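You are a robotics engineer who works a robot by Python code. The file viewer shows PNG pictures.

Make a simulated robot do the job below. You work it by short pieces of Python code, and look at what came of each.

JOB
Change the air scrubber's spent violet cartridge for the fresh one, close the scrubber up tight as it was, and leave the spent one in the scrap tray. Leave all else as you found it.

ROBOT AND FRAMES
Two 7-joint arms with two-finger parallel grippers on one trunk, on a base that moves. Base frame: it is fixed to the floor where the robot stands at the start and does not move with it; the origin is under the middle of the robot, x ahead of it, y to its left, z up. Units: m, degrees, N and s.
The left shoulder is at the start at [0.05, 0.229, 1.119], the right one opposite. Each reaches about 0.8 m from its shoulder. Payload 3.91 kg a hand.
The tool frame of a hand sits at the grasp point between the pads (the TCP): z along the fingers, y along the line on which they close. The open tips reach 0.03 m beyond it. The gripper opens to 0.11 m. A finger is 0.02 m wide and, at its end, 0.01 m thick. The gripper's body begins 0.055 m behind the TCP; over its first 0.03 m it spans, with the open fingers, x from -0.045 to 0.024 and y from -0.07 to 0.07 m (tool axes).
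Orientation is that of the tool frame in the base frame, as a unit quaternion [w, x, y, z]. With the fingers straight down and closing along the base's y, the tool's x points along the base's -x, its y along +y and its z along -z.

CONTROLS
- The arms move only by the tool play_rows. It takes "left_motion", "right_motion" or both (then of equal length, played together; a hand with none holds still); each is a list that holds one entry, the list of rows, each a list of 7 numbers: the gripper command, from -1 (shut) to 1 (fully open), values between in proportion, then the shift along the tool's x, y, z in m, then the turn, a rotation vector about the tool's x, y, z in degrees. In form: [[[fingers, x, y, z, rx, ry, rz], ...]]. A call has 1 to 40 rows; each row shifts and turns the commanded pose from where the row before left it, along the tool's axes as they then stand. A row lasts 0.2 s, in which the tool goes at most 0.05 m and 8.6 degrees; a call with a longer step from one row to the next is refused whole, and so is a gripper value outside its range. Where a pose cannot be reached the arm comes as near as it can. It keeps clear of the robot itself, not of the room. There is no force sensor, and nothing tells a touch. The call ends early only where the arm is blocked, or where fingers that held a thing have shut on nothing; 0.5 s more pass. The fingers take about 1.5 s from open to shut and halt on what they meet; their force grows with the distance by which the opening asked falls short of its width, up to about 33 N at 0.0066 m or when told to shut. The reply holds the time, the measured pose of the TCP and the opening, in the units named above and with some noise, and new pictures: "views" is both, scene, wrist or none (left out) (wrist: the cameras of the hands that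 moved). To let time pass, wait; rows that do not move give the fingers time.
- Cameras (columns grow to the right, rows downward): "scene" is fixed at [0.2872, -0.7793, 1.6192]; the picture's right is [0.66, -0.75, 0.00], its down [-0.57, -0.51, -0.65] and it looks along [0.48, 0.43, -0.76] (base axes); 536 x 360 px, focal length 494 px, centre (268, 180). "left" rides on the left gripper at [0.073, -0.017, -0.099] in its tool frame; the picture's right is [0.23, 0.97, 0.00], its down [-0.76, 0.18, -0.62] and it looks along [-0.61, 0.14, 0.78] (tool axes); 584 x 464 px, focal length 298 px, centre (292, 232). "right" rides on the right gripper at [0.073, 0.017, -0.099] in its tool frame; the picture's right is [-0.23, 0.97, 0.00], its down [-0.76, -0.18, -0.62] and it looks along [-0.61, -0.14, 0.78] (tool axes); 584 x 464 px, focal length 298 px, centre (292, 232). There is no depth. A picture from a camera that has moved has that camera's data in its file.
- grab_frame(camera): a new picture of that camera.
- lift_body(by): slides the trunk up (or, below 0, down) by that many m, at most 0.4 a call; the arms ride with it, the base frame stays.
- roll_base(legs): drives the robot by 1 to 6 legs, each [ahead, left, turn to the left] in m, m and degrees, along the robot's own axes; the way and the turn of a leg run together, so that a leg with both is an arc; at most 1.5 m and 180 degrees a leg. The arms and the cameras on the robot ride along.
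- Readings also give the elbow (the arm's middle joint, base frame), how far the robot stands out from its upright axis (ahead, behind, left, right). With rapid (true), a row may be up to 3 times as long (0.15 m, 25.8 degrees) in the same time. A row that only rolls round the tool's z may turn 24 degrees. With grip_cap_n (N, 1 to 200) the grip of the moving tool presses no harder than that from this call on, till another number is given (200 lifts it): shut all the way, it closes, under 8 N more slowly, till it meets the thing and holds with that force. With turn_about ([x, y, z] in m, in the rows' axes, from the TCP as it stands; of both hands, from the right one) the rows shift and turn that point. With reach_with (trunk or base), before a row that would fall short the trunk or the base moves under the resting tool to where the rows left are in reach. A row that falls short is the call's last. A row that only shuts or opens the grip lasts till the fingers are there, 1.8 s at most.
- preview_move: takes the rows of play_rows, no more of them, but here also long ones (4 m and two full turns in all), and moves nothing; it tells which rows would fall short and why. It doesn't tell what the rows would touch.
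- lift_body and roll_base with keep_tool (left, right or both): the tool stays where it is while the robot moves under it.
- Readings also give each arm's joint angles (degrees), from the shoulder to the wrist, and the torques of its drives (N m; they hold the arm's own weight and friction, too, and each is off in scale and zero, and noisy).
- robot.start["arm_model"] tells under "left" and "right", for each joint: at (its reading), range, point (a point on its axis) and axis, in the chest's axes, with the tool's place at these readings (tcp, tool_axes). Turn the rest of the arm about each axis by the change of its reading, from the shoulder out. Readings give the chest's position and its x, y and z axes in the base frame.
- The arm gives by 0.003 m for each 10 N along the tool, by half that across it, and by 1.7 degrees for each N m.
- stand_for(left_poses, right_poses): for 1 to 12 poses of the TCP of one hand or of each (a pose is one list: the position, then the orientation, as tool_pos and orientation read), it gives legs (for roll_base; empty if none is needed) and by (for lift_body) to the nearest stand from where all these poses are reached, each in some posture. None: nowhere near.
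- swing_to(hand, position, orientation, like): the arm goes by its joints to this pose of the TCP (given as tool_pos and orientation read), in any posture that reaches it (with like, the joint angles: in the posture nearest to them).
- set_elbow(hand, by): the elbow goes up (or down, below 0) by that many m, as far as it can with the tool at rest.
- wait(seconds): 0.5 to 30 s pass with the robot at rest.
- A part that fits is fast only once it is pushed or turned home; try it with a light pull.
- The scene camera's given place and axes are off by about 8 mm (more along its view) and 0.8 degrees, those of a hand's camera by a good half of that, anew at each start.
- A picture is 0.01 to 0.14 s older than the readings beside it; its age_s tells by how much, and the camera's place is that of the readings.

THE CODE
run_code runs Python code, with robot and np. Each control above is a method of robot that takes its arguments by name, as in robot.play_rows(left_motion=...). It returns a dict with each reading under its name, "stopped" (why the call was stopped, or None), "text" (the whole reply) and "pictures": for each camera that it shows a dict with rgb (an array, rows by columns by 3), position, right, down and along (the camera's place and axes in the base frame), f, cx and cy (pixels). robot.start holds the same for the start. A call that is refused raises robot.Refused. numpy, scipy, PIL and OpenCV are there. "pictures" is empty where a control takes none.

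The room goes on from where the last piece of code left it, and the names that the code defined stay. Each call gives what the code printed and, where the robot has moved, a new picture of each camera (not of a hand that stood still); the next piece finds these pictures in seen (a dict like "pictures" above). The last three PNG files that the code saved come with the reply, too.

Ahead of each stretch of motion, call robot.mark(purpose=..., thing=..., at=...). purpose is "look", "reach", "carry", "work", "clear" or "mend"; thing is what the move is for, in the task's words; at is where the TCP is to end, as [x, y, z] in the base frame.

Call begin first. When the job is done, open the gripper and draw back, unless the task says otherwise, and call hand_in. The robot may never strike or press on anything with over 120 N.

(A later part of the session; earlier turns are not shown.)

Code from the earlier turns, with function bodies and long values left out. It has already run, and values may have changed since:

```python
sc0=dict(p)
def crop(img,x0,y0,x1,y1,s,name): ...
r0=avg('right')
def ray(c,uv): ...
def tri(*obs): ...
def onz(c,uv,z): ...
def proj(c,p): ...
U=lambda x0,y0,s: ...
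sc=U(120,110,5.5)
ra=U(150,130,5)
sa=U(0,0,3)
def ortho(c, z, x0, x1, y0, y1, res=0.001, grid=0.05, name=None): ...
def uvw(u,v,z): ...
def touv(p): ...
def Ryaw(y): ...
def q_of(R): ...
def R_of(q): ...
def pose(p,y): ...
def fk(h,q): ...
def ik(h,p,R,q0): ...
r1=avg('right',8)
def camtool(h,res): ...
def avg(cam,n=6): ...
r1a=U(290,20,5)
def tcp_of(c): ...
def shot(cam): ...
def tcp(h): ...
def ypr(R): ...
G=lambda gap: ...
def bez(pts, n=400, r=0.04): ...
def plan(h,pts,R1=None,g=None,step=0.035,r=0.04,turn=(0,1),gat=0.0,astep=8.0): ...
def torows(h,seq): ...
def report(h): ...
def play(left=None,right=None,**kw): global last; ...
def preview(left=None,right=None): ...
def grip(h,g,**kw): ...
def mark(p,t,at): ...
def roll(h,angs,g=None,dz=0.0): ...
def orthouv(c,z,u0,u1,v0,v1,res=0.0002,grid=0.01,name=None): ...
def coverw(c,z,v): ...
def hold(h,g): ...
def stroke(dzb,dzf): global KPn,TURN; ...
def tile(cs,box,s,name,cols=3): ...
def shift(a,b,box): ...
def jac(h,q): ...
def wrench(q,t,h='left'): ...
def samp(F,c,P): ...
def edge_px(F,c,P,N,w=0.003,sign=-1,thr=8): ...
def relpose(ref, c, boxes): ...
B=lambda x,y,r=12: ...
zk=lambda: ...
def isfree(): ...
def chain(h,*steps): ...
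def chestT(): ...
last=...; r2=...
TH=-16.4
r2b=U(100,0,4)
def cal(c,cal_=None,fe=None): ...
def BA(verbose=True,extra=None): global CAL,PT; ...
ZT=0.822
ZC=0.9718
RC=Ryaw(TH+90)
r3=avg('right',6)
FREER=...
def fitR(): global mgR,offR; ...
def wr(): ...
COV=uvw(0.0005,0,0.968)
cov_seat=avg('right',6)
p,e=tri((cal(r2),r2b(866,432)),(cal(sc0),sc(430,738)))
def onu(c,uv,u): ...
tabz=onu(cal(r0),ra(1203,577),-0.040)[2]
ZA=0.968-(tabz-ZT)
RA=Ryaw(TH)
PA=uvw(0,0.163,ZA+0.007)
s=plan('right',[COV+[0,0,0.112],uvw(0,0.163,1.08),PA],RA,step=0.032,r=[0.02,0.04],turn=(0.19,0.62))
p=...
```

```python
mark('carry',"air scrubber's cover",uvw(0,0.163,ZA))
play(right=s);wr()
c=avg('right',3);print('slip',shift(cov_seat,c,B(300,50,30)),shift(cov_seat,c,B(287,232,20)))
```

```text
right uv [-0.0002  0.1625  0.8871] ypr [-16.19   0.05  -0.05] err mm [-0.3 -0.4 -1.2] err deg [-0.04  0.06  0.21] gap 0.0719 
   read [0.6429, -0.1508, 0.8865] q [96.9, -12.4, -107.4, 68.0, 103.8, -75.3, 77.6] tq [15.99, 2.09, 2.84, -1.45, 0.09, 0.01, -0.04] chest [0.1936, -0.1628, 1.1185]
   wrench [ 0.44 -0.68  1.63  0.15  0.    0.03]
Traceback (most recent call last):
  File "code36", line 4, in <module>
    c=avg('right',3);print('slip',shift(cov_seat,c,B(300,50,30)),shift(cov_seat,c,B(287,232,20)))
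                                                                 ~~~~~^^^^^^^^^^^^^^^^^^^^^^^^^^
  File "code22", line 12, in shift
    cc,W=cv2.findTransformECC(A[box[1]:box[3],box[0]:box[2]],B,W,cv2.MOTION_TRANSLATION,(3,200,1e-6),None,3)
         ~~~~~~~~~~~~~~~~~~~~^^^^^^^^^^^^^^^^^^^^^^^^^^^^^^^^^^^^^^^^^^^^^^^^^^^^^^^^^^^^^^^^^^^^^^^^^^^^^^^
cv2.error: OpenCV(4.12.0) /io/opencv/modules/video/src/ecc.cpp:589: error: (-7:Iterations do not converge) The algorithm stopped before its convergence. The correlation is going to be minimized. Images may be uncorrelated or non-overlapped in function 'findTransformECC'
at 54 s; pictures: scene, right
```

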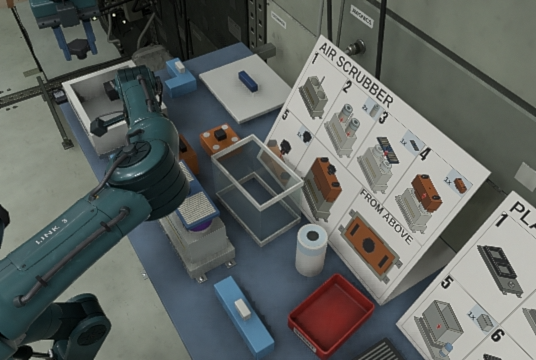

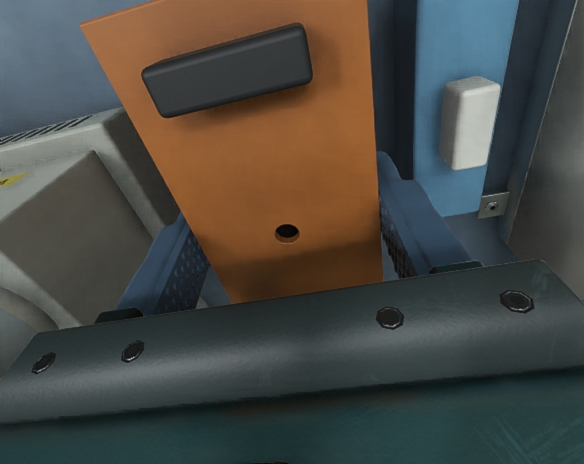

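```python
PA=uvw(0,0.163,ZA-0.001)
play(right=plan('right',[PA],step=0.006));F=wr()
sc6=avg('scene',8)
crop(sc6['rgb'],150,140,260,270,10,'a.png')
```

```text
right uv [-0.0001  0.1636  0.8803] ypr [-16.15   0.22   0.06] err mm [0.1 0.6 0. ] err deg [0.12 0.2  0.25] gap 0.0719 
   read [0.6424, -0.1504, 0.8809] q [96.2, -12.6, -107.7, 67.7, 103.4, -74.9, 77.6] tq [14.97, 1.69, 2.28, -1.27, 0.02, -0.11, -0.03] chest [0.1934, -0.1628, 1.1186]
   wrench [ 0.72  0.4  -0.67 -0.18  0.02  0.02]
at 54 s; pictures: scene, right, a.png
```

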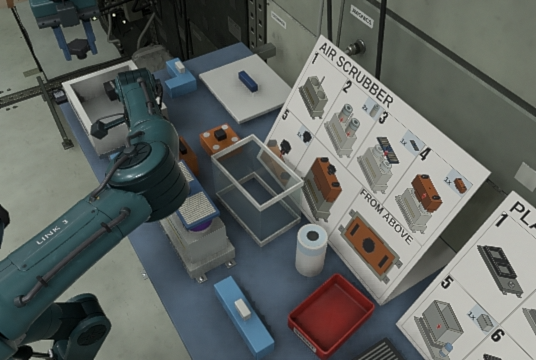

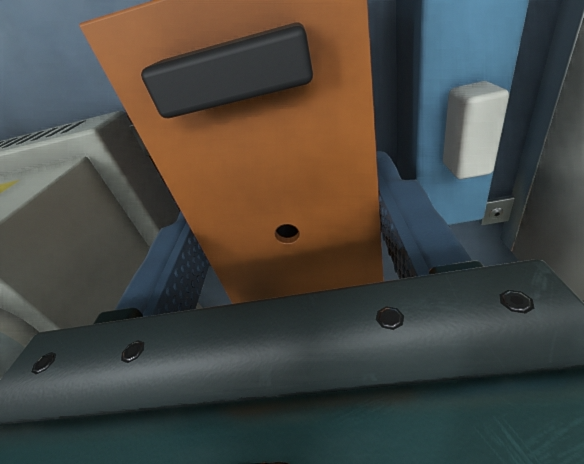

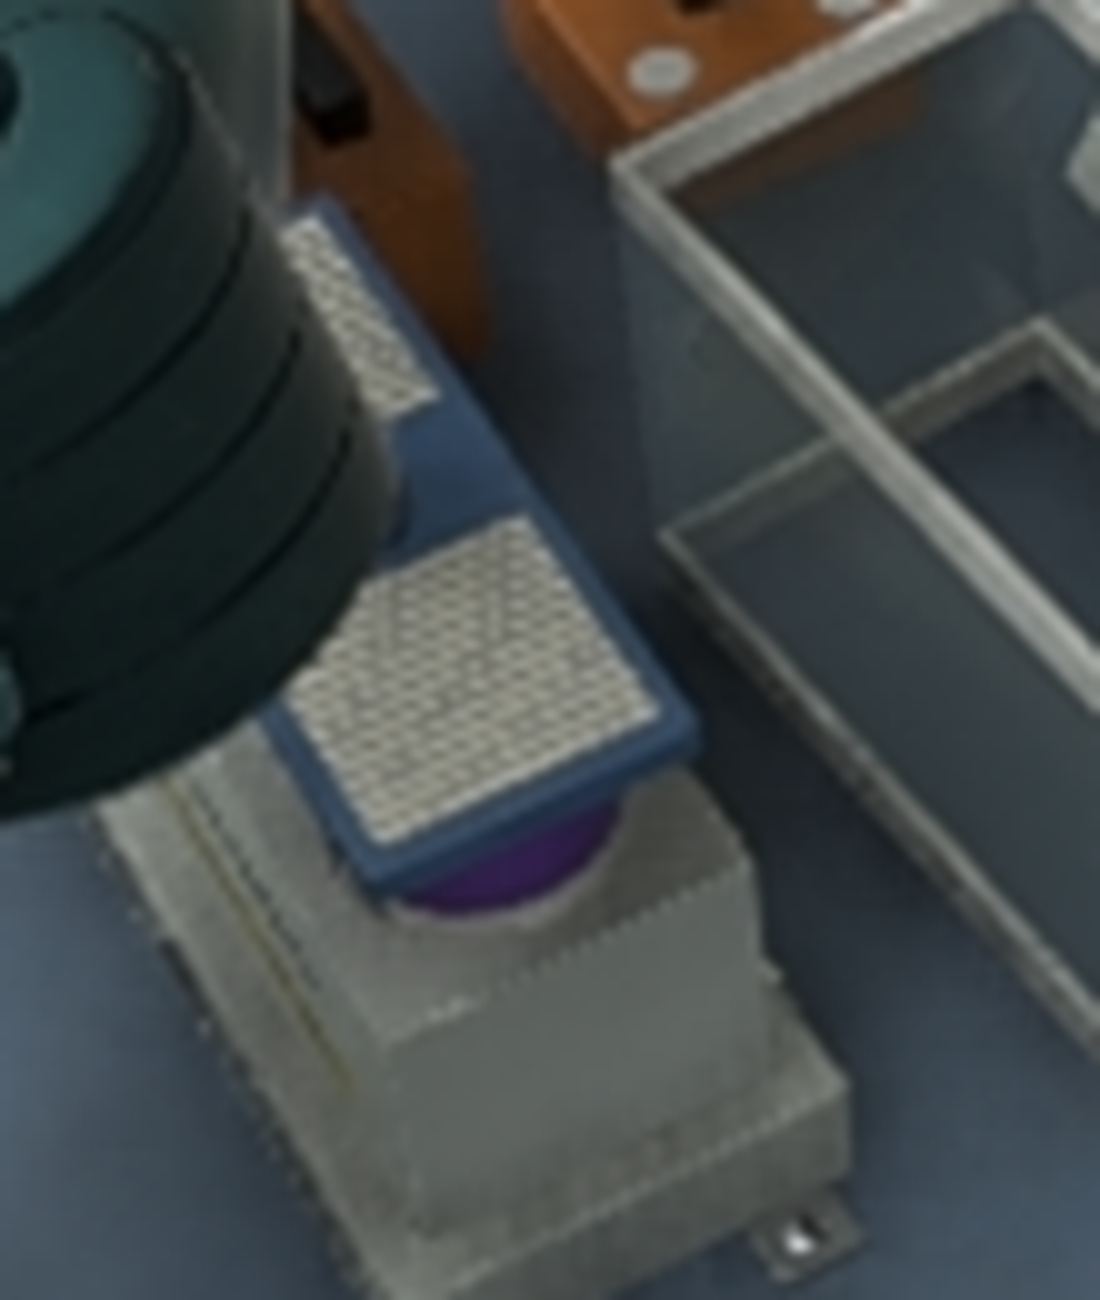

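```python
cov_tab=avg('right',6)
mark('clear',"air scrubber's cover",PA)
grip('right',G(0.088));wr();FREER.append((last['right_joint angles'],last['right_joint torques']))
cov_tab2=avg('right',4);print('moved',shift(cov_tab,cov_tab2,B(300,50,30)),shift(cov_tab,cov_tab2,B(287,232,20)))
s=plan('right',[uvw(0,0.163,1.045),uvw(0,0,1.035)],RC,step=0.04,r=0.05,turn=(0.36,1))
mark('reach',"air scrubber's filter plate",uvw(0,0,1.035))
play(right=s);wr();FREER.append((last['right_joint angles'],last['right_joint torques']))
r4=avg('right',6)
crop(r4['rgb'],150,0,450,300,4.5,'a.png')
```

```text
right uv [-0.0007  0.1638  0.8804] ypr [-16.09   0.1   -0.05] err mm [-0.5  0.9  0.1] err deg [-0.02  0.11  0.31] gap 0.0879 
   read [0.6429, -0.1502, 0.8797] q [96.1, -12.6, -107.8, 67.7, 103.3, -74.9, 77.7] tq [15.58, 2.09, 2.52, -0.94, 0.14, 0.0, 0.01] chest [0.1934, -0.1628, 1.1185]
   wrench [-1.7  -2.95  0.86  0.58 -0.36 -0.02]
moved [0.47 0.41] [0.08 1.67]
right uv [-0.0014  0.      1.0354] ypr [73.64 -0.1   0.04] err mm [-1.4  0.4  0.4] err deg [0.1  0.01 0.04] gap 0.0879 
   read [0.5969, -0.3056, 1.0356] q [105.8, 19.3, -89.9, 95.0, 105.4, -93.9, -13.4] tq [15.96, 1.26, 3.14, -1.38, 0.2, -0.13, 0.05] chest [0.1937, -0.1619, 1.1178]
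   wrench [-0.15 -0.47  1.88 -0.01  0.03 -0.06]
at 59 s; pictures: scene, right, a.png
```

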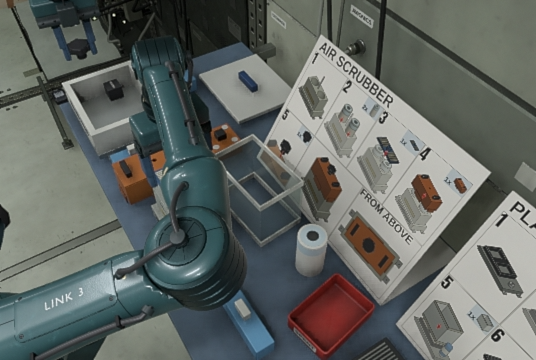

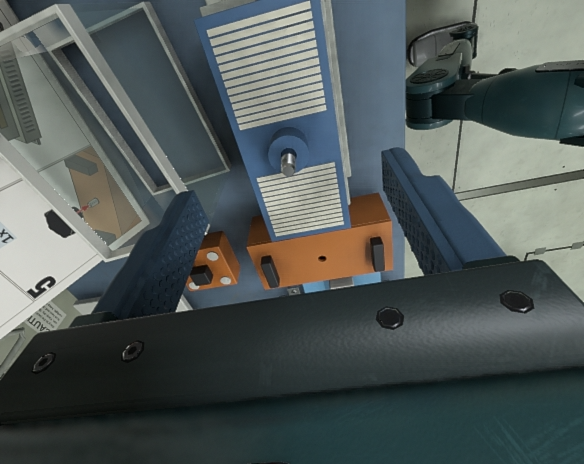

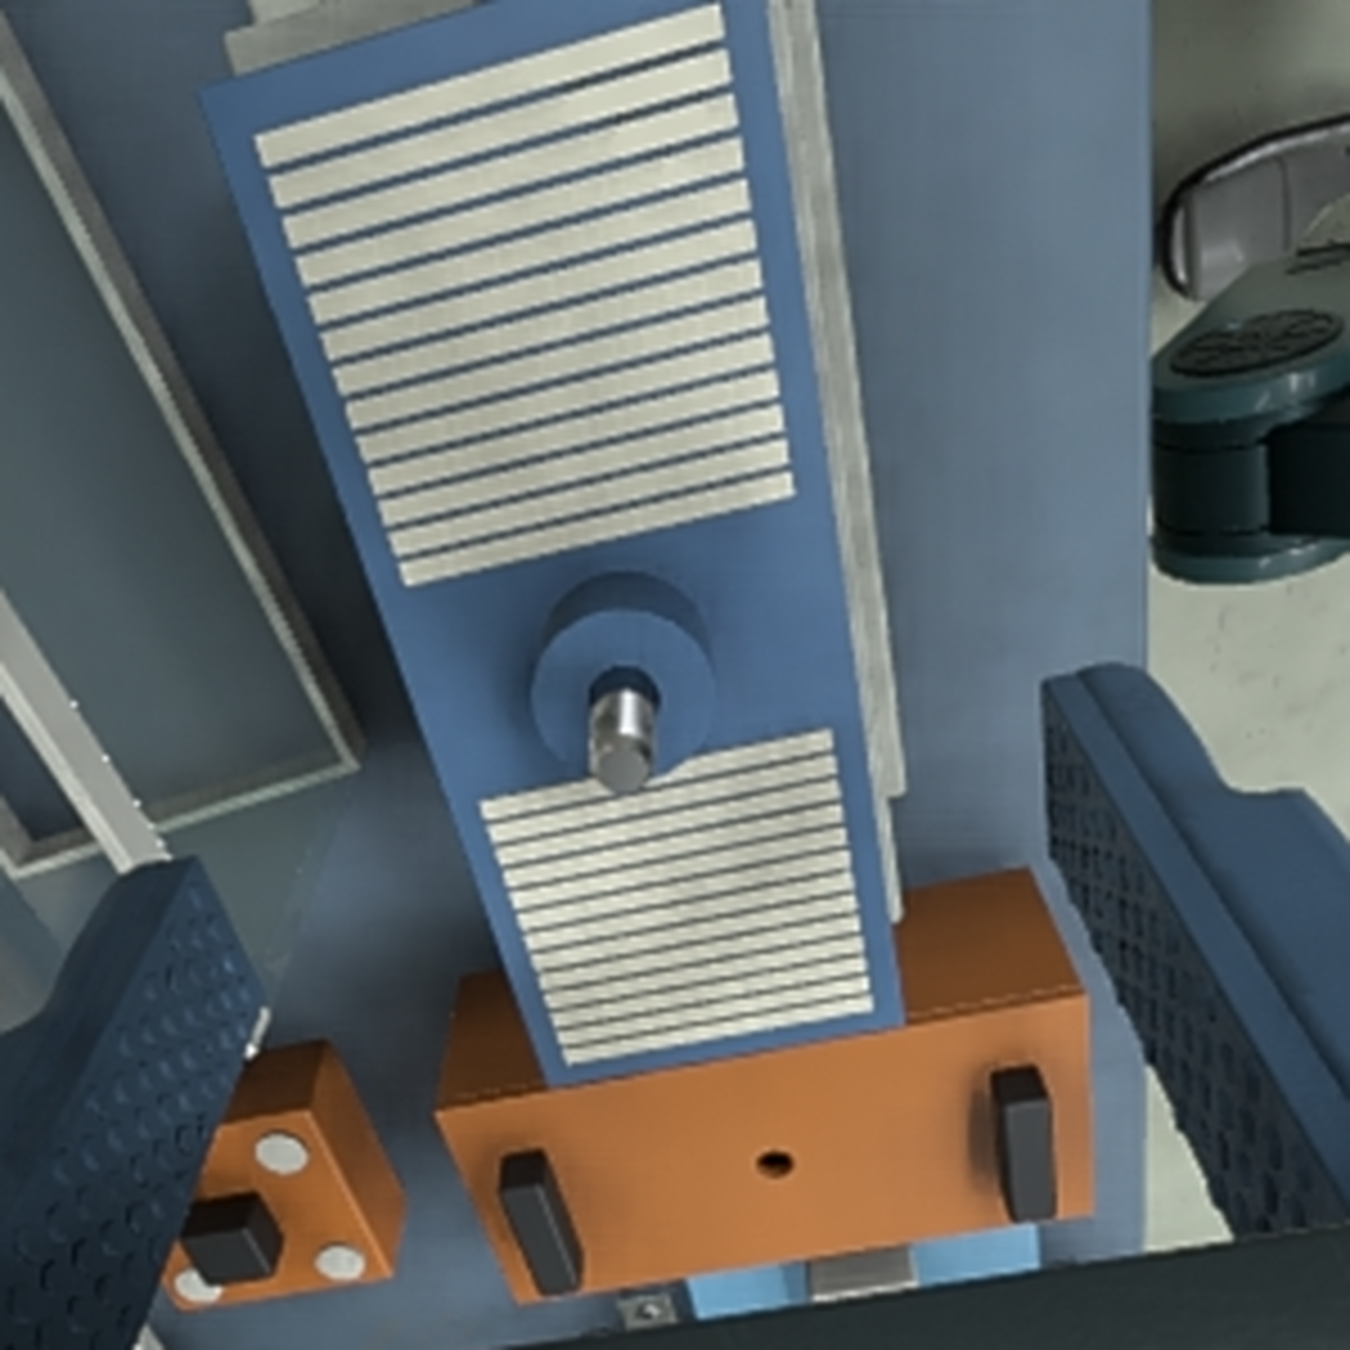

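```python
fitR()
r4a=U(150,0,4.5); s6=U(150,140,10)
for n,a,b in [('w1',(252,136),(661,713)),('w2',(407,587),(528,513)),('w3',(479,801),(440,393)),('w4',(569,1066),(313,213)),('w5',(720,3),(380,848)),('corner',(201,92),(700,718))]:
    p,e=tri((cal(r4),r4a(*a)),(cal(sc6),s6(*b)));print(n,touv(p),e)
def onv(c,uv,v):
    o,d=ray(c,uv);a=touv(o);b=touv(o+d);t=(v-a[1])/(b[1]-a[1]);return a+(b-a)*t
print('hub top',onv(cal(r4),r4a(624,694),0),'rod top',onv(cal(r4),r4a(623,770),0))
print('plate bottom',onv(cal(sc6),s6(700,752),-0.072),onv(cal(sc6),s6(700,718),-0.072))
orthouv(cal(r4),0.948,-0.06,0.06,-0.1,0.1,0.000125,0.01,'a.png');
orthouv(cal(r1),ZT,-0.13,0.23,-0.38,-0.06,0.0003,0.02,'b.png');
```

```text
w1 [ 0.0256 -0.0675  0.9524] [0.0002, 0.0002]
w2 [ 0.0263 -0.0154  0.951 ] [0.0008, 0.0008]
w3 [0.0258 0.0175 0.9513] [0.0005, 0.0005]
w4 [0.0265 0.0727 0.9479] [0.0004, 0.0004]
w5 [-0.027  -0.0675  0.9522] [0.0004, 0.0004]
corner [ 0.0299 -0.0724  0.953 ] [0.0008, 0.0008]
hub top [-0.0012  0.      0.9651] rod top [-0.0014  0.      0.9868]
plate bottom [ 0.0302 -0.072   0.9436] [ 0.0309 -0.072   0.9526]
at 59 s; pictures: a.png, b.png
```

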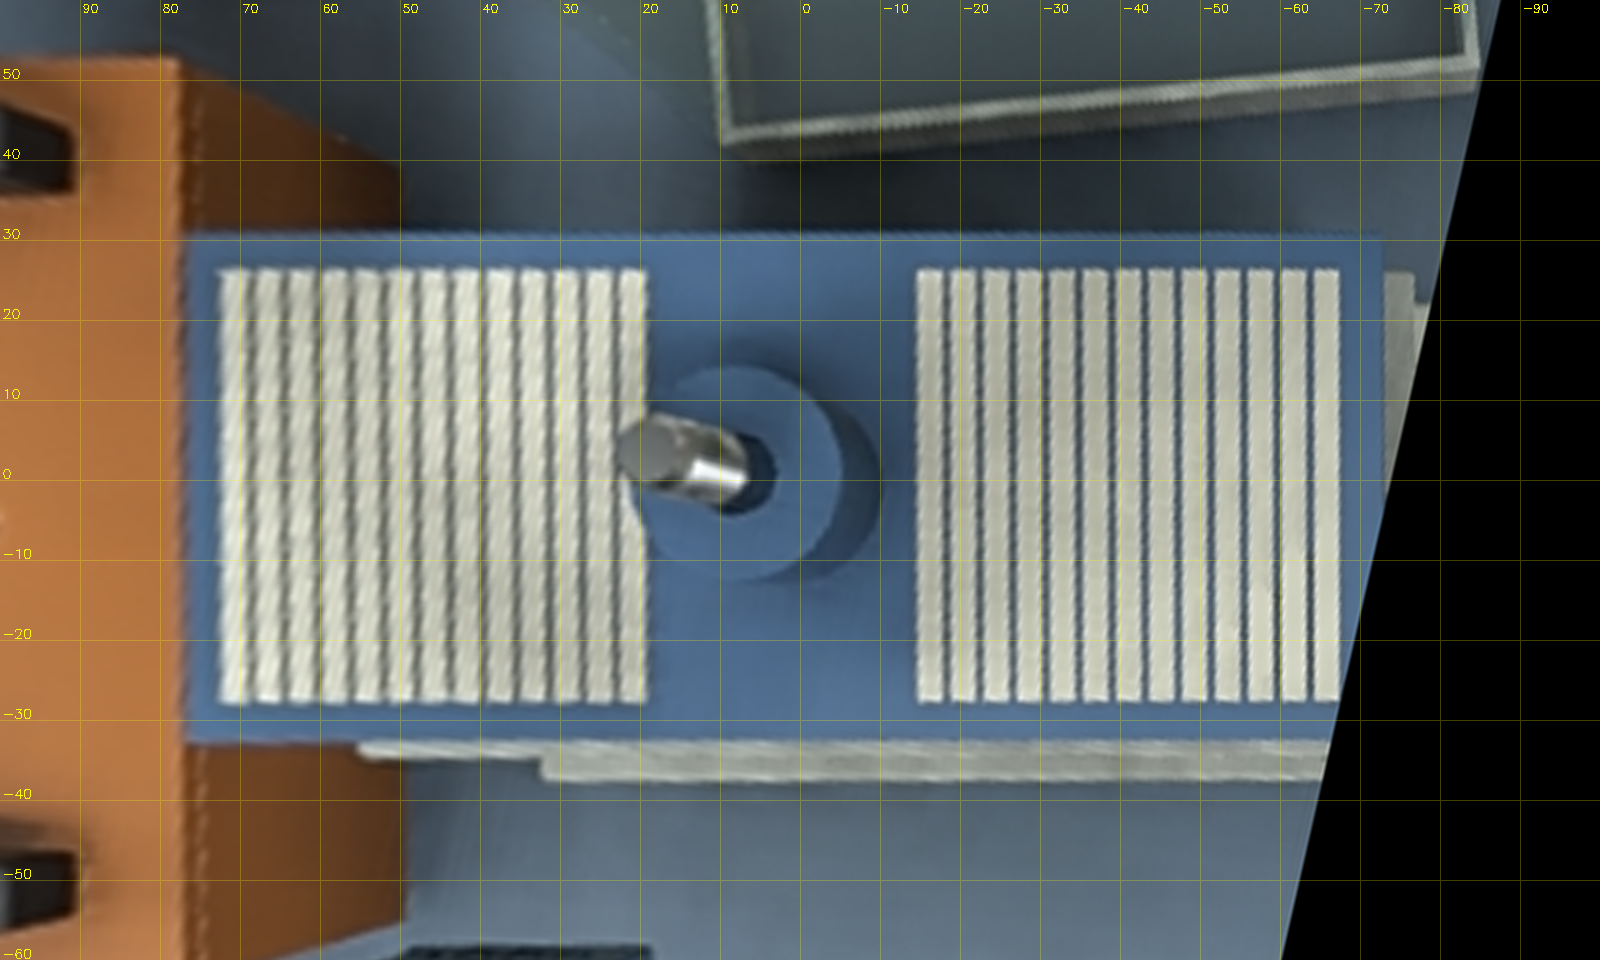

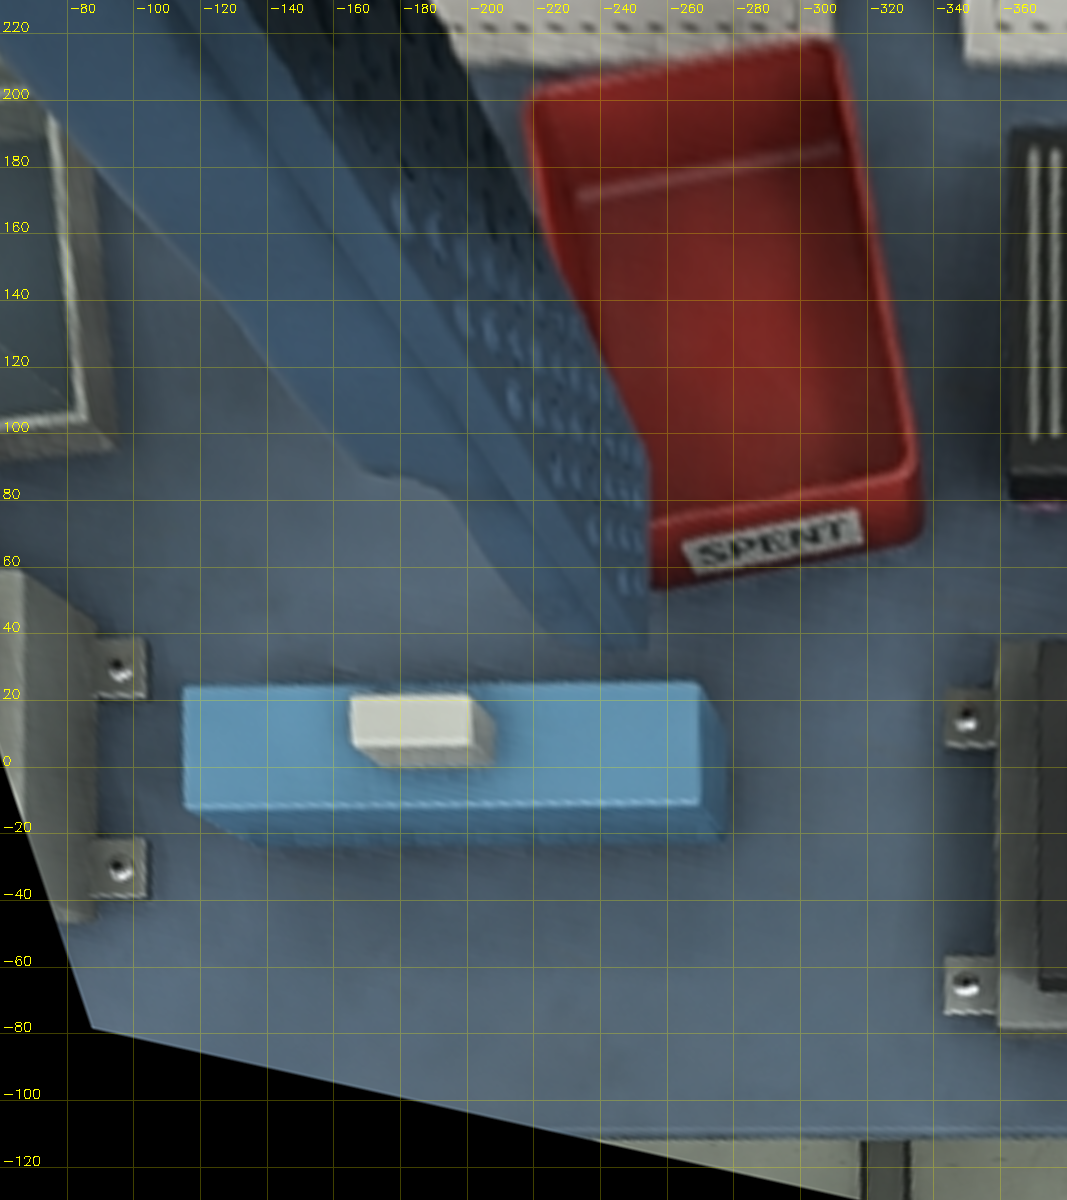

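```python
PL=uvw(0.0004,0.0002,0.9845)
mark('reach',"air scrubber's filter plate",PL)
play(right=plan('right',[PL],g=G(0.04),step=0.018));wr()
r5=avg('right',6)
orthouv(cal(r5),0.952,-0.06,0.06,-0.1,0.1,0.000125,0.01,'a.png');
crop(r5['rgb'],200,100,400,280,7,'b.png')
```

```text
right uv [ 0.0002 -0.0004  0.983 ] ypr [73.59 -0.06  0.07] err mm [-0.3 -0.5 -1.5] err deg [ 0.08  0.05 -0.01] gap 0.0396 
   read [0.5968, -0.3056, 0.984] q [100.7, 19.8, -92.8, 97.4, 100.1, -89.5, -12.3] tq [15.29, 1.65, 3.13, -0.9, 0.1, -0.04, -0.04] chest [0.1937, -0.162, 1.1179]
   wrench [-0.74 -1.9   0.01  0.36 -0.2   0.05]
at 60 s; pictures: scene, right, a.png, b.png
```

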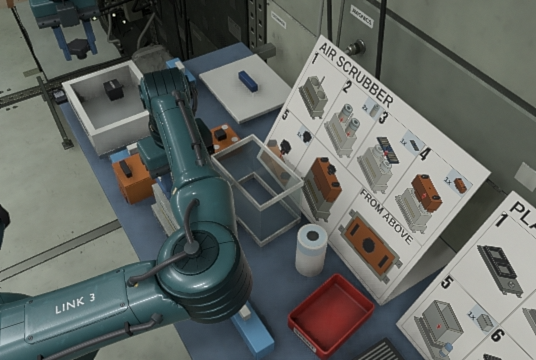

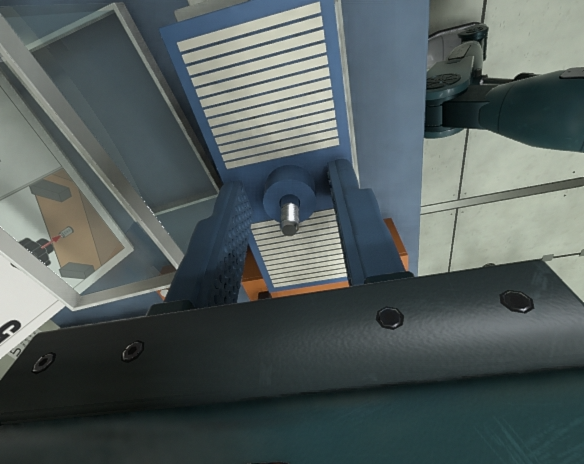

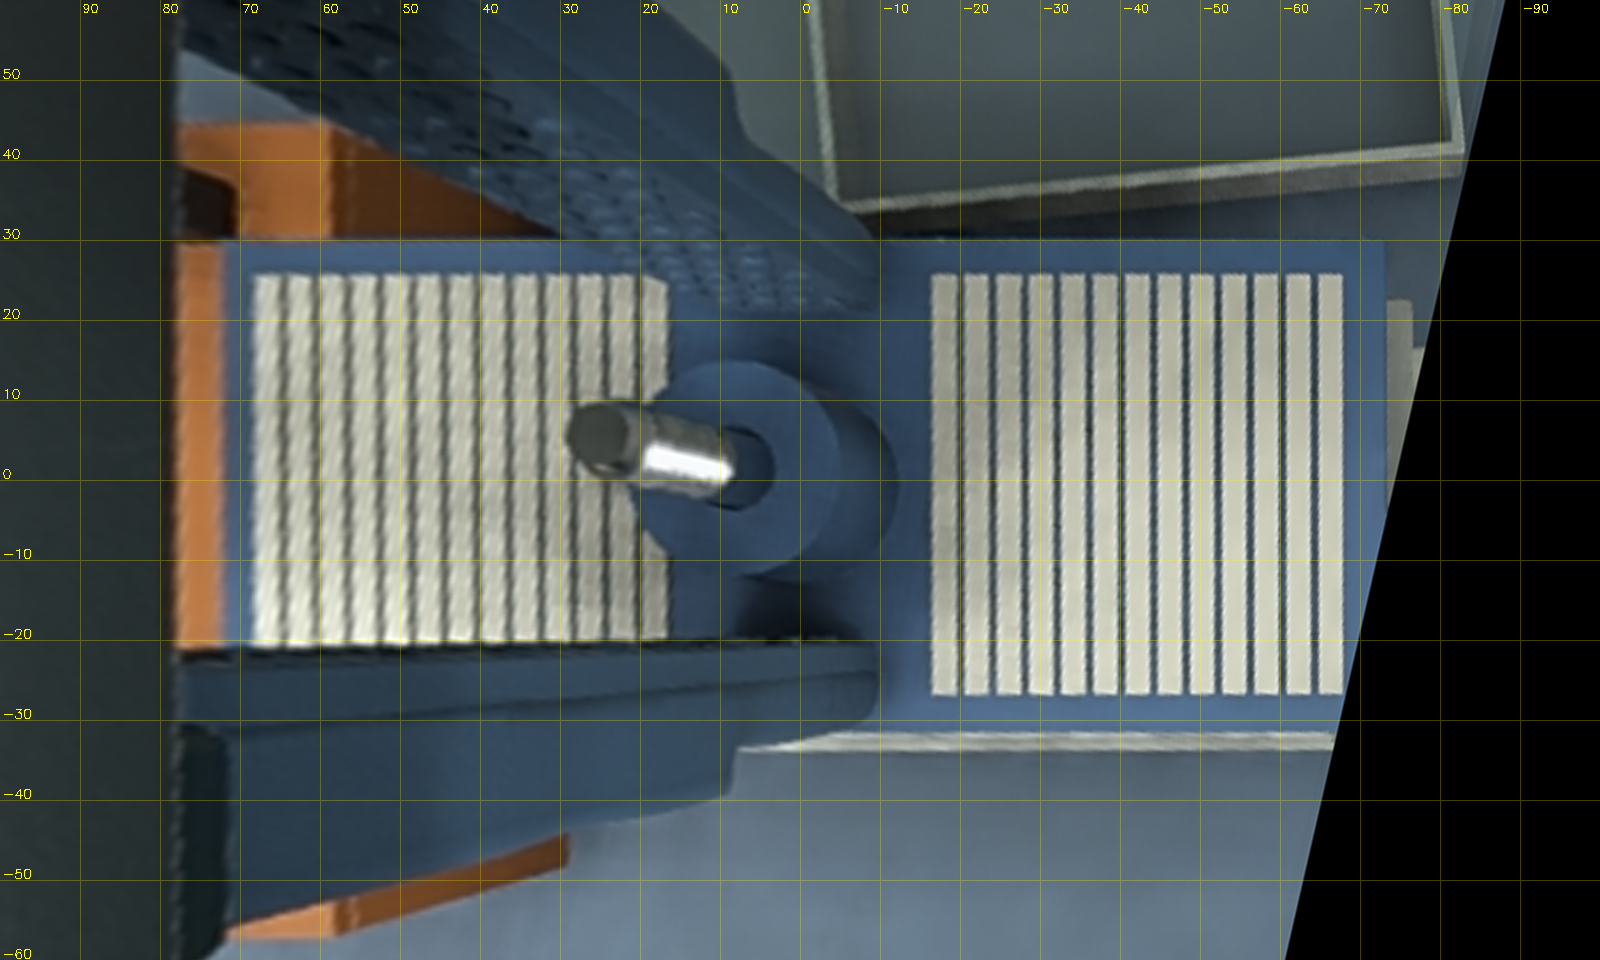

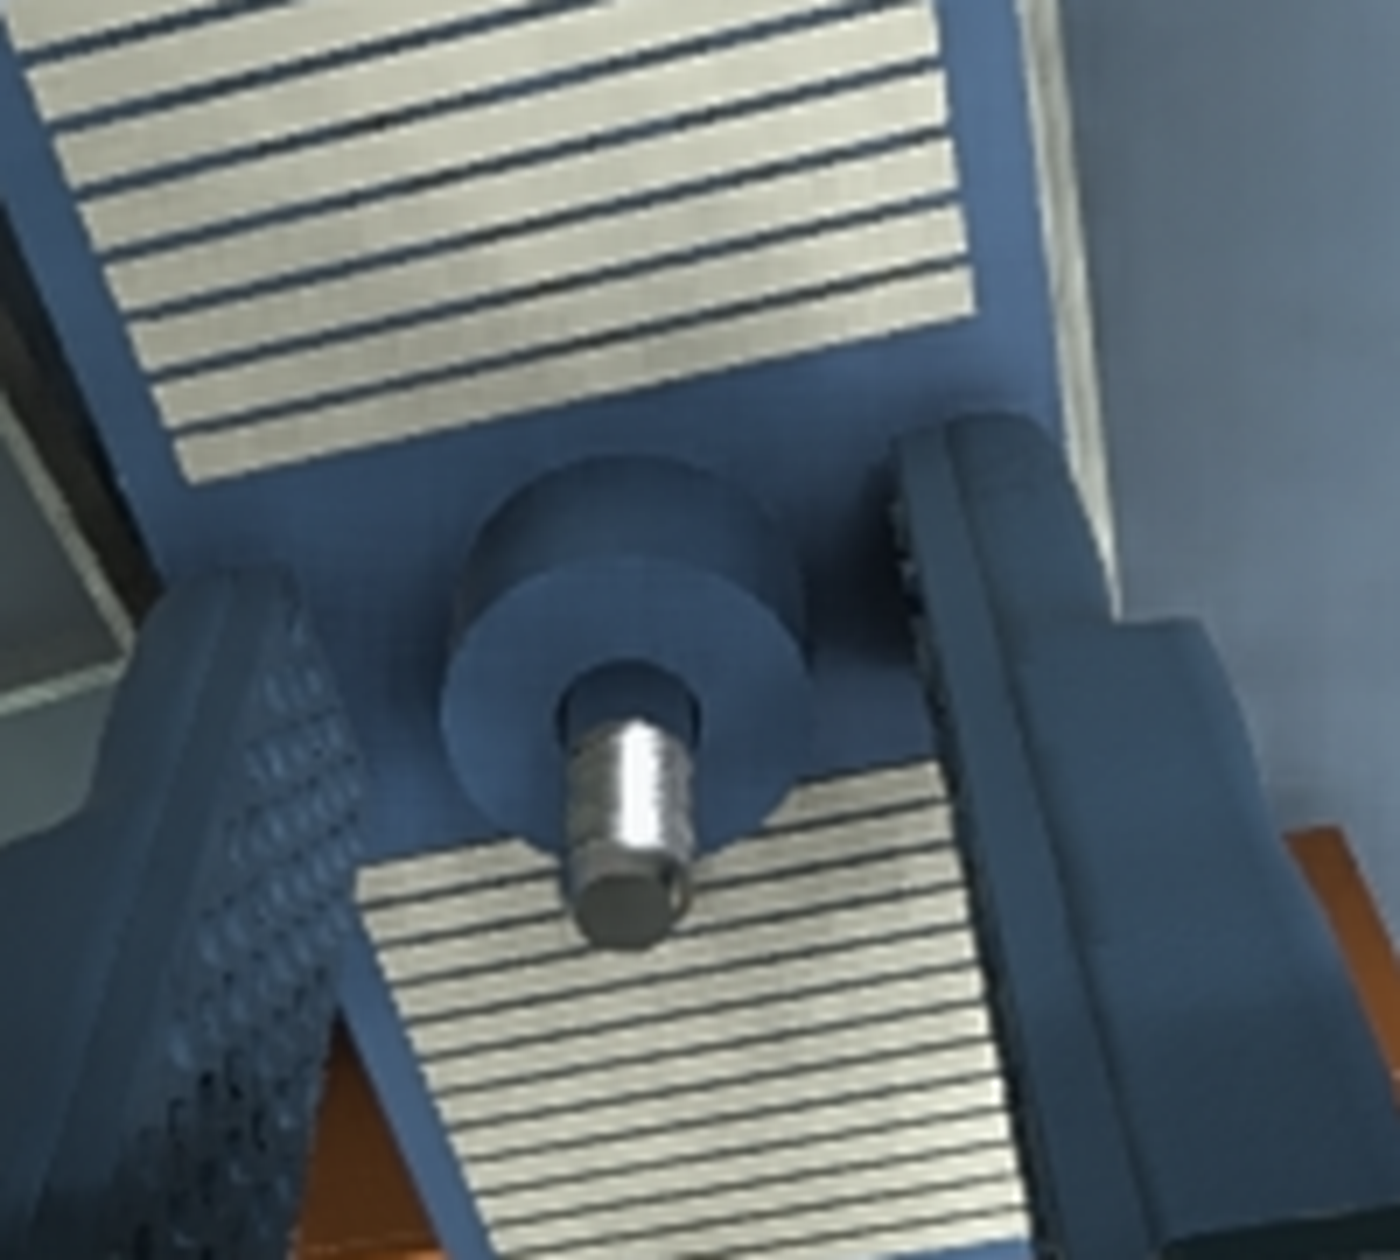

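```python
FREER.append((last['right_joint angles'],last['right_joint torques']));fitR()
PL=uvw(-0.0001,0.0003,0.9845)
play(right=[(PL,RC,-1)]*2);wr()
pl_seat=avg('right',6)
mark('carry',"air scrubber's filter plate",PL+[0,0,0.048])
play(right=plan('right',[PL+[0,0,0.048]],step=0.013));wr()
pl_48=avg('right',6)
```

```text
right uv [ 0.0001 -0.0005  0.983 ] ypr [73.59 -0.06  0.1 ] err mm [-0.  -0.8 -1.5] err deg [ 0.09  0.07 -0.01] gap 0.0224 
   read [0.5967, -0.3057, 0.9839] q [100.7, 19.8, -92.7, 97.4, 100.1, -89.5, -12.3] tq [15.65, 1.4, 3.14, -0.91, 0.0, 0.03, -0.01] chest [0.1937, -0.162, 1.1179]
   wrench [-0.5  -0.76  0.14  0.18 -0.26  0.01]
right uv [-0.001   0.0011  1.0317] ypr [73.5  -0.06  0.06] err mm [-0.7  1.  -0.8] err deg [ 0.08  0.04 -0.1 ] gap 0.0224 
   read [0.5969, -0.3065, 1.0328] q [105.1, 19.3, -89.8, 95.2, 104.7, -93.7, -13.2] tq [15.41, 1.01, 3.05, -1.31, 0.18, -0.06, -0.01] chest [0.1925, -0.1611, 1.1189]
   wrench [ 0.71  0.87  0.63 -0.18  0.16  0.01]
at 62 s; pictures: scene, right
```

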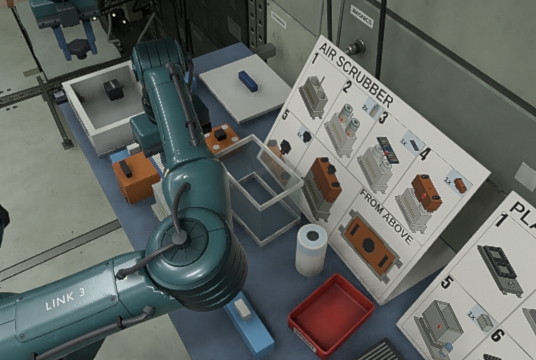

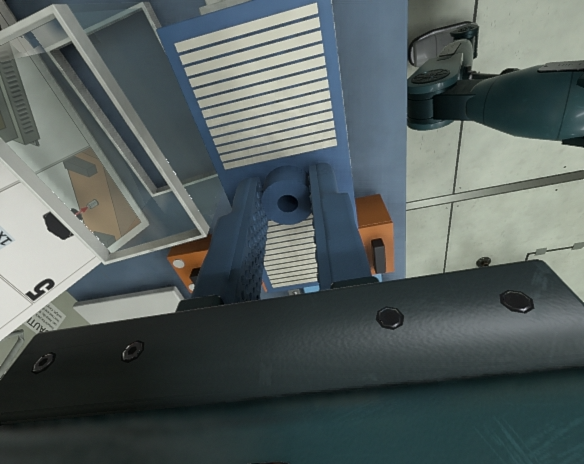

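```python
PB=uvw(-0.066,-0.195,0.863)
s=plan('right',[PL+[0,0,0.075],uvw(-0.066,-0.195,1.04),PB+[0,0,0.012]],step=0.038,r=[0.018,0.07])
pv=preview(right=s)
if 'every row' in pv['text']:
    mark('carry',"air scrubber's filter plate",PB)
    play(right=s);wr()
    r6=avg('right',6);sc7=avg('scene',8)
    crop(sc7['rgb'],130,130,300,360,6,'a.png')
```

```text
11 rows: every row is in reach
right uv [-0.0666 -0.1954  0.8733] ypr [73.59 -0.01  0.07] err mm [-0.6 -0.2 -1.7] err deg [ 0.03  0.07 -0.01] gap 0.0224 
   read [0.4789, -0.4748, 0.873] q [90.0, 59.2, -100.6, 125.5, 83.8, -81.3, -22.9] tq [11.45, 1.06, 2.62, 0.59, 0.1, -0.01, 0.02] chest [0.1936, -0.1627, 1.1145]
   wrench [-3.02  0.81 -0.26 -0.14 -0.64 -0.02]
at 65 s; pictures: scene, right, a.png
```

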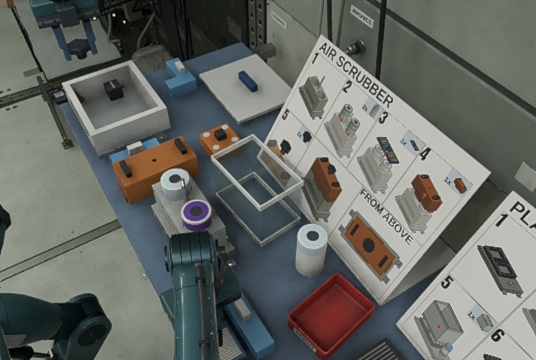

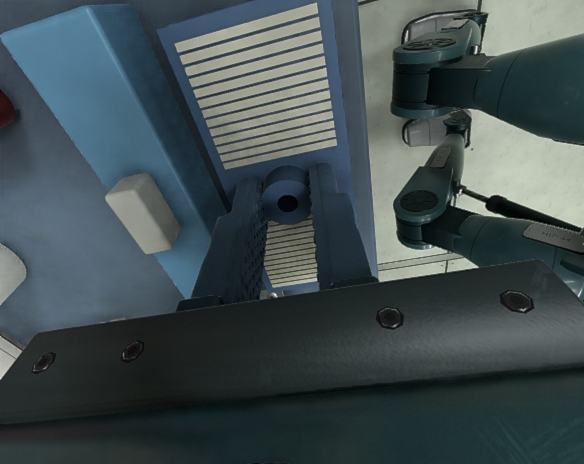

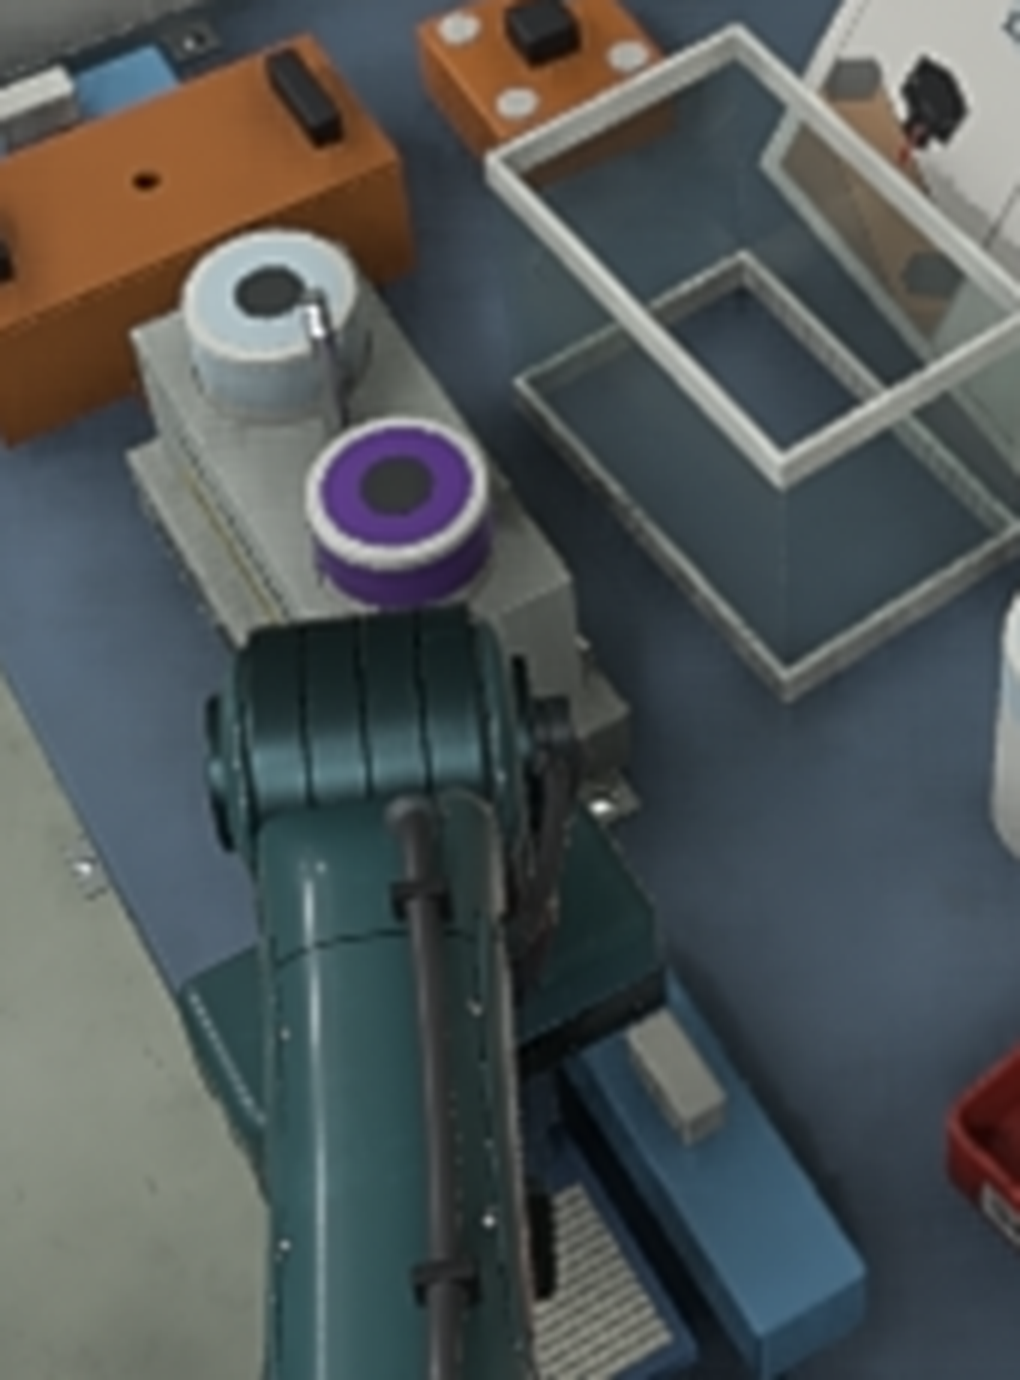

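```python
play(right=plan('right',[PB],step=0.008));wr()
pl_tab=avg('right',6);print(shift(r6,pl_tab,B(178,42,18)),shift(r6,pl_tab,B(287,203,14)))
s7=U(130,130,6)
for n,uv in [('violet',(397,486)),('blue',(270,290))]: print(n,onu(cal(sc7),s7(*uv),0),touv(onz(cal(sc7),s7(*uv),0.9436)))
```

```text
right uv [-0.0669 -0.1953  0.8622] ypr [73.53 -0.01  0.01] err mm [-1.  -0.1 -0.8] err deg [ 0.01  0.01 -0.07] gap 0.0224 
   read [0.4794, -0.475, 0.8632] q [88.6, 58.9, -101.3, 125.0, 82.2, -80.1, -22.8] tq [10.79, 1.0, 2.49, 0.44, 0.08, -0.02, 0.02] chest [0.1936, -0.1626, 1.1145]
   wrench [-1.97  1.64 -1.56 -0.31 -0.46 -0.02]
[ 0.04 -0.02] [-0.06 -0.04]
violet [ 0.     -0.0419  0.9426] [-0.0002 -0.0427  0.9436]
blue [0.    0.043 0.945] [0.0003 0.0442 0.9436]
at 66 s; pictures: scene, right
```

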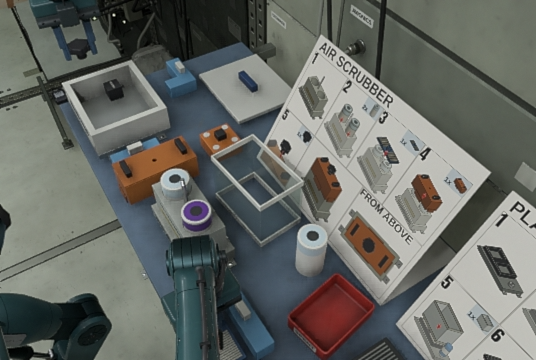

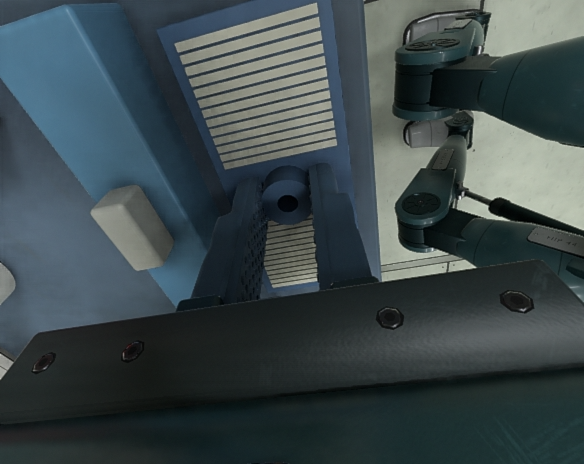

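```python
mark('clear',"air scrubber's filter plate",PB)
grip('right',G(0.036));wr();FREER.append((last['right_joint angles'],last['right_joint torques']));fitR()
pl_tab2=avg('right',6);print(shift(pl_tab,pl_tab2,B(178,42,18)),shift(pl_tab,pl_tab2,B(287,203,14)))
PV=uvw(0,-0.043,0.950)
s=plan('right',[uvw(-0.066,-0.195,0.93),uvw(-0.02,-0.11,1.005),uvw(0,-0.043,1.005),PV],g=G(0.07),step=0.036,r=[0.04,0.04,0.022],gat=0.25)
for p,R,g in s: print(touv(p),g)
mark('reach',"spent violet cartridge",PV)
play(right=s);wr()
r7=avg('right',6)
orthouv(cal(r7),0.9436,-0.05,0.05,-0.09,0.08,0.000125,0.01,'a.png');
```

```text
right uv [-0.0669 -0.1952  0.8622] ypr [73.53 -0.01  0.01] err mm [-1.   0.  -0.8] err deg [ 0.01  0.01 -0.07] gap 0.0365 
   read [0.4795, -0.475, 0.8632] q [88.6, 58.9, -101.3, 125.0, 82.2, -80.1, -22.8] tq [10.97, 0.95, 2.48, 0.44, 0.13, -0.06, -0.01] chest [0.1936, -0.1626, 1.1145]
   wrench [-1.78  1.67 -1.18 -0.33 -0.35  0.01]
[ 3.27 -1.54] [ 0.11 -4.58]
[-0.066  -0.195   0.8812] -0.34545454545454546
[-0.0645 -0.1922  0.914 ] -0.34545454545454546
[-0.0569 -0.1783  0.9427] 0.27272727272727293
[-0.045  -0.1562  0.9642] 0.27272727272727293
[-0.0326 -0.1331  0.9844] 0.27272727272727293
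[-0.0205 -0.1066  0.9996] 0.27272727272727293
[-0.0098 -0.0759  1.005 ] 0.27272727272727293
[-0.001  -0.0465  0.9973] 0.27272727272727293
[-0.     -0.043   0.9649] 0.27272727272727293
[-0.    -0.043  0.95 ] 0.27272727272727293
right uv [ 0.0002 -0.0419  0.9473] ypr [73.49 -0.08  0.05] err mm [ 0.5  1.  -2.7] err deg [ 0.09  0.02 -0.11] gap 0.0701 
   read [0.5848, -0.3473, 0.9492] q [97.3, 27.4, -94.4, 103.0, 96.1, -87.5, -14.3] tq [14.7, 1.45, 2.98, -0.25, 0.01, 0.04, 0.03] chest [0.1936, -0.1627, 1.1148]
   wrench [-1.99 -2.17 -0.92  0.47 -0.53 -0.03]
at 69 s; pictures: scene, right, a.png
```

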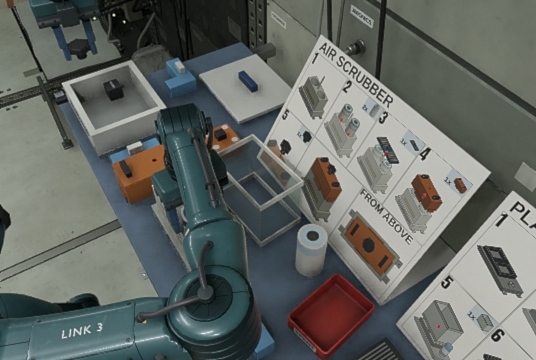

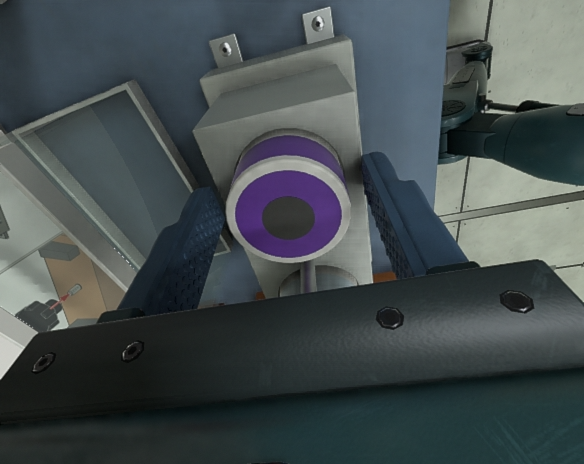

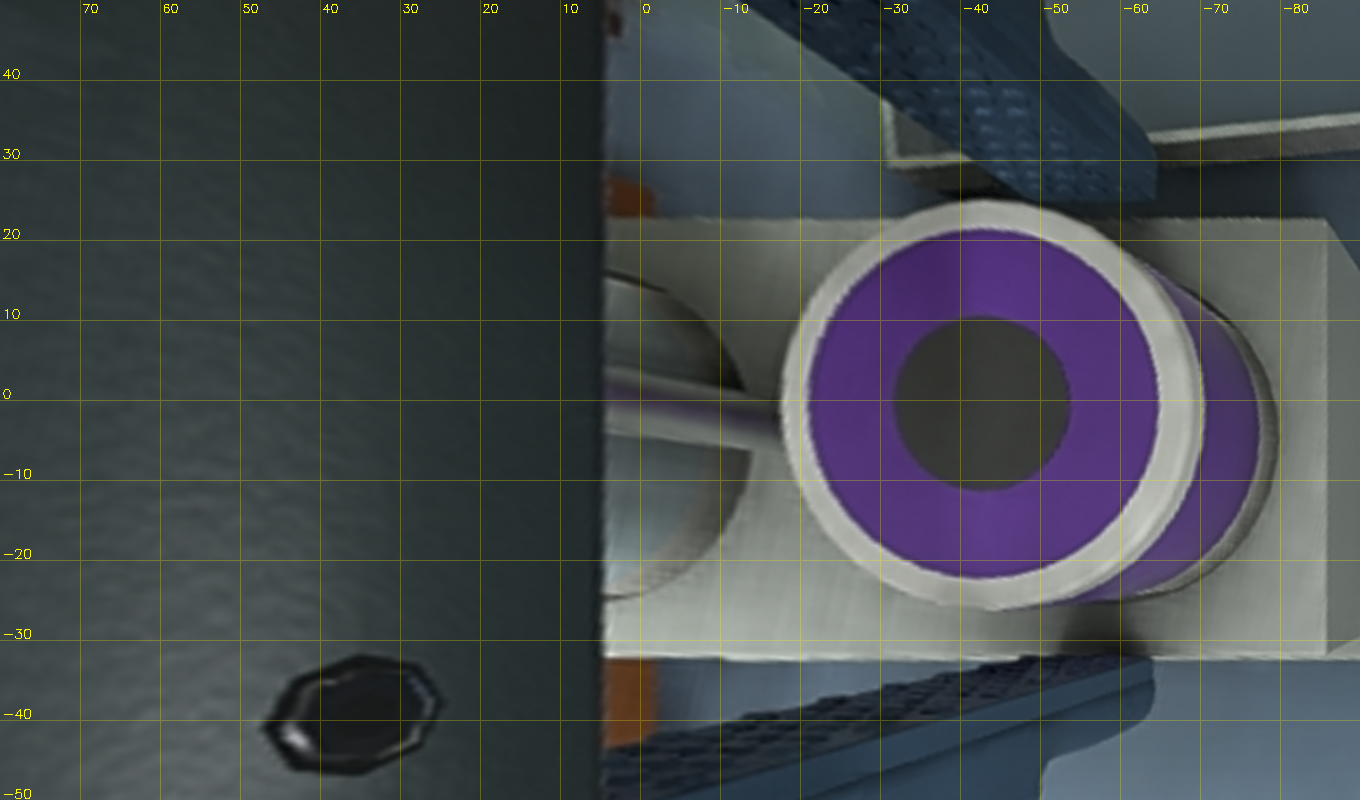

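```python
FREER.append((last['right_joint angles'],last['right_joint torques']));fitR()
PV=uvw(-0.0004,-0.0438,0.950)
play(right=[(PV,RC,-1)]*2);wr()
v_seat=avg('right',6)
mark('carry',"spent violet cartridge",PV+[0,0,0.01])
play(right=plan('right',[PV+[0,0,0.01]],step=0.008));wr()
v_10=avg('right',6);print(shift(v_seat,v_10,B(289,217,34)))
for n,a,b in [('t1',sa(866,950),ra(385,655)),('t2',sa(975,1058),ra(122,685))]:
    print(n,touv(tri((cal(sc0),a),(cal(r0),b))[0]))
for n,a,b in [('t3',sa(1012,825),r1a(697,1090)),('t4',sa(1124,918),r1a(410,1172))]:
    print(n,touv(tri((cal(sc0),a),(cal(r1),b))[0]))
```

```text
right uv [-0.     -0.0427  0.9484] ypr [73.5  -0.11 -0.02] err mm [ 0.6  0.9 -1.6] err deg [ 0.1  -0.05 -0.1 ] gap 0.0516 
   read [0.5842, -0.3486, 0.9489] q [97.3, 27.6, -94.3, 103.2, 96.1, -87.5, -14.3] tq [15.09, 0.83, 3.1, -0.62, 0.1, -0.01, 0.0] chest [0.1936, -0.1626, 1.1148]
   wrench [ 0.41  0.58  0.17 -0.1   0.04  0.  ]
right uv [-0.0004 -0.0438  0.959 ] ypr [73.44 -0.02 -0.02] err mm [-0. -0. -1.] err deg [ 0.02 -0.02 -0.16] gap 0.0516 
   read [0.5841, -0.3475, 0.96] q [98.2, 27.6, -93.4, 103.1, 97.1, -88.7, -14.4] tq [16.22, 1.37, 3.64, -0.81, 0.18, -0.08, -0.02] chest [0.1937, -0.1627, 1.1148]
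   wrench [ 0.1  -0.97  2.73  0.14  0.07  0.02]
[-0.08 -0.13]
t1 [ 0.0546 -0.2526  0.853 ]
t2 [ 0.0678 -0.335   0.8587]
t3 [ 0.1689 -0.2325  0.8561]
t4 [ 0.1876 -0.3134  0.8525]
at 71 s; pictures: scene, right
```

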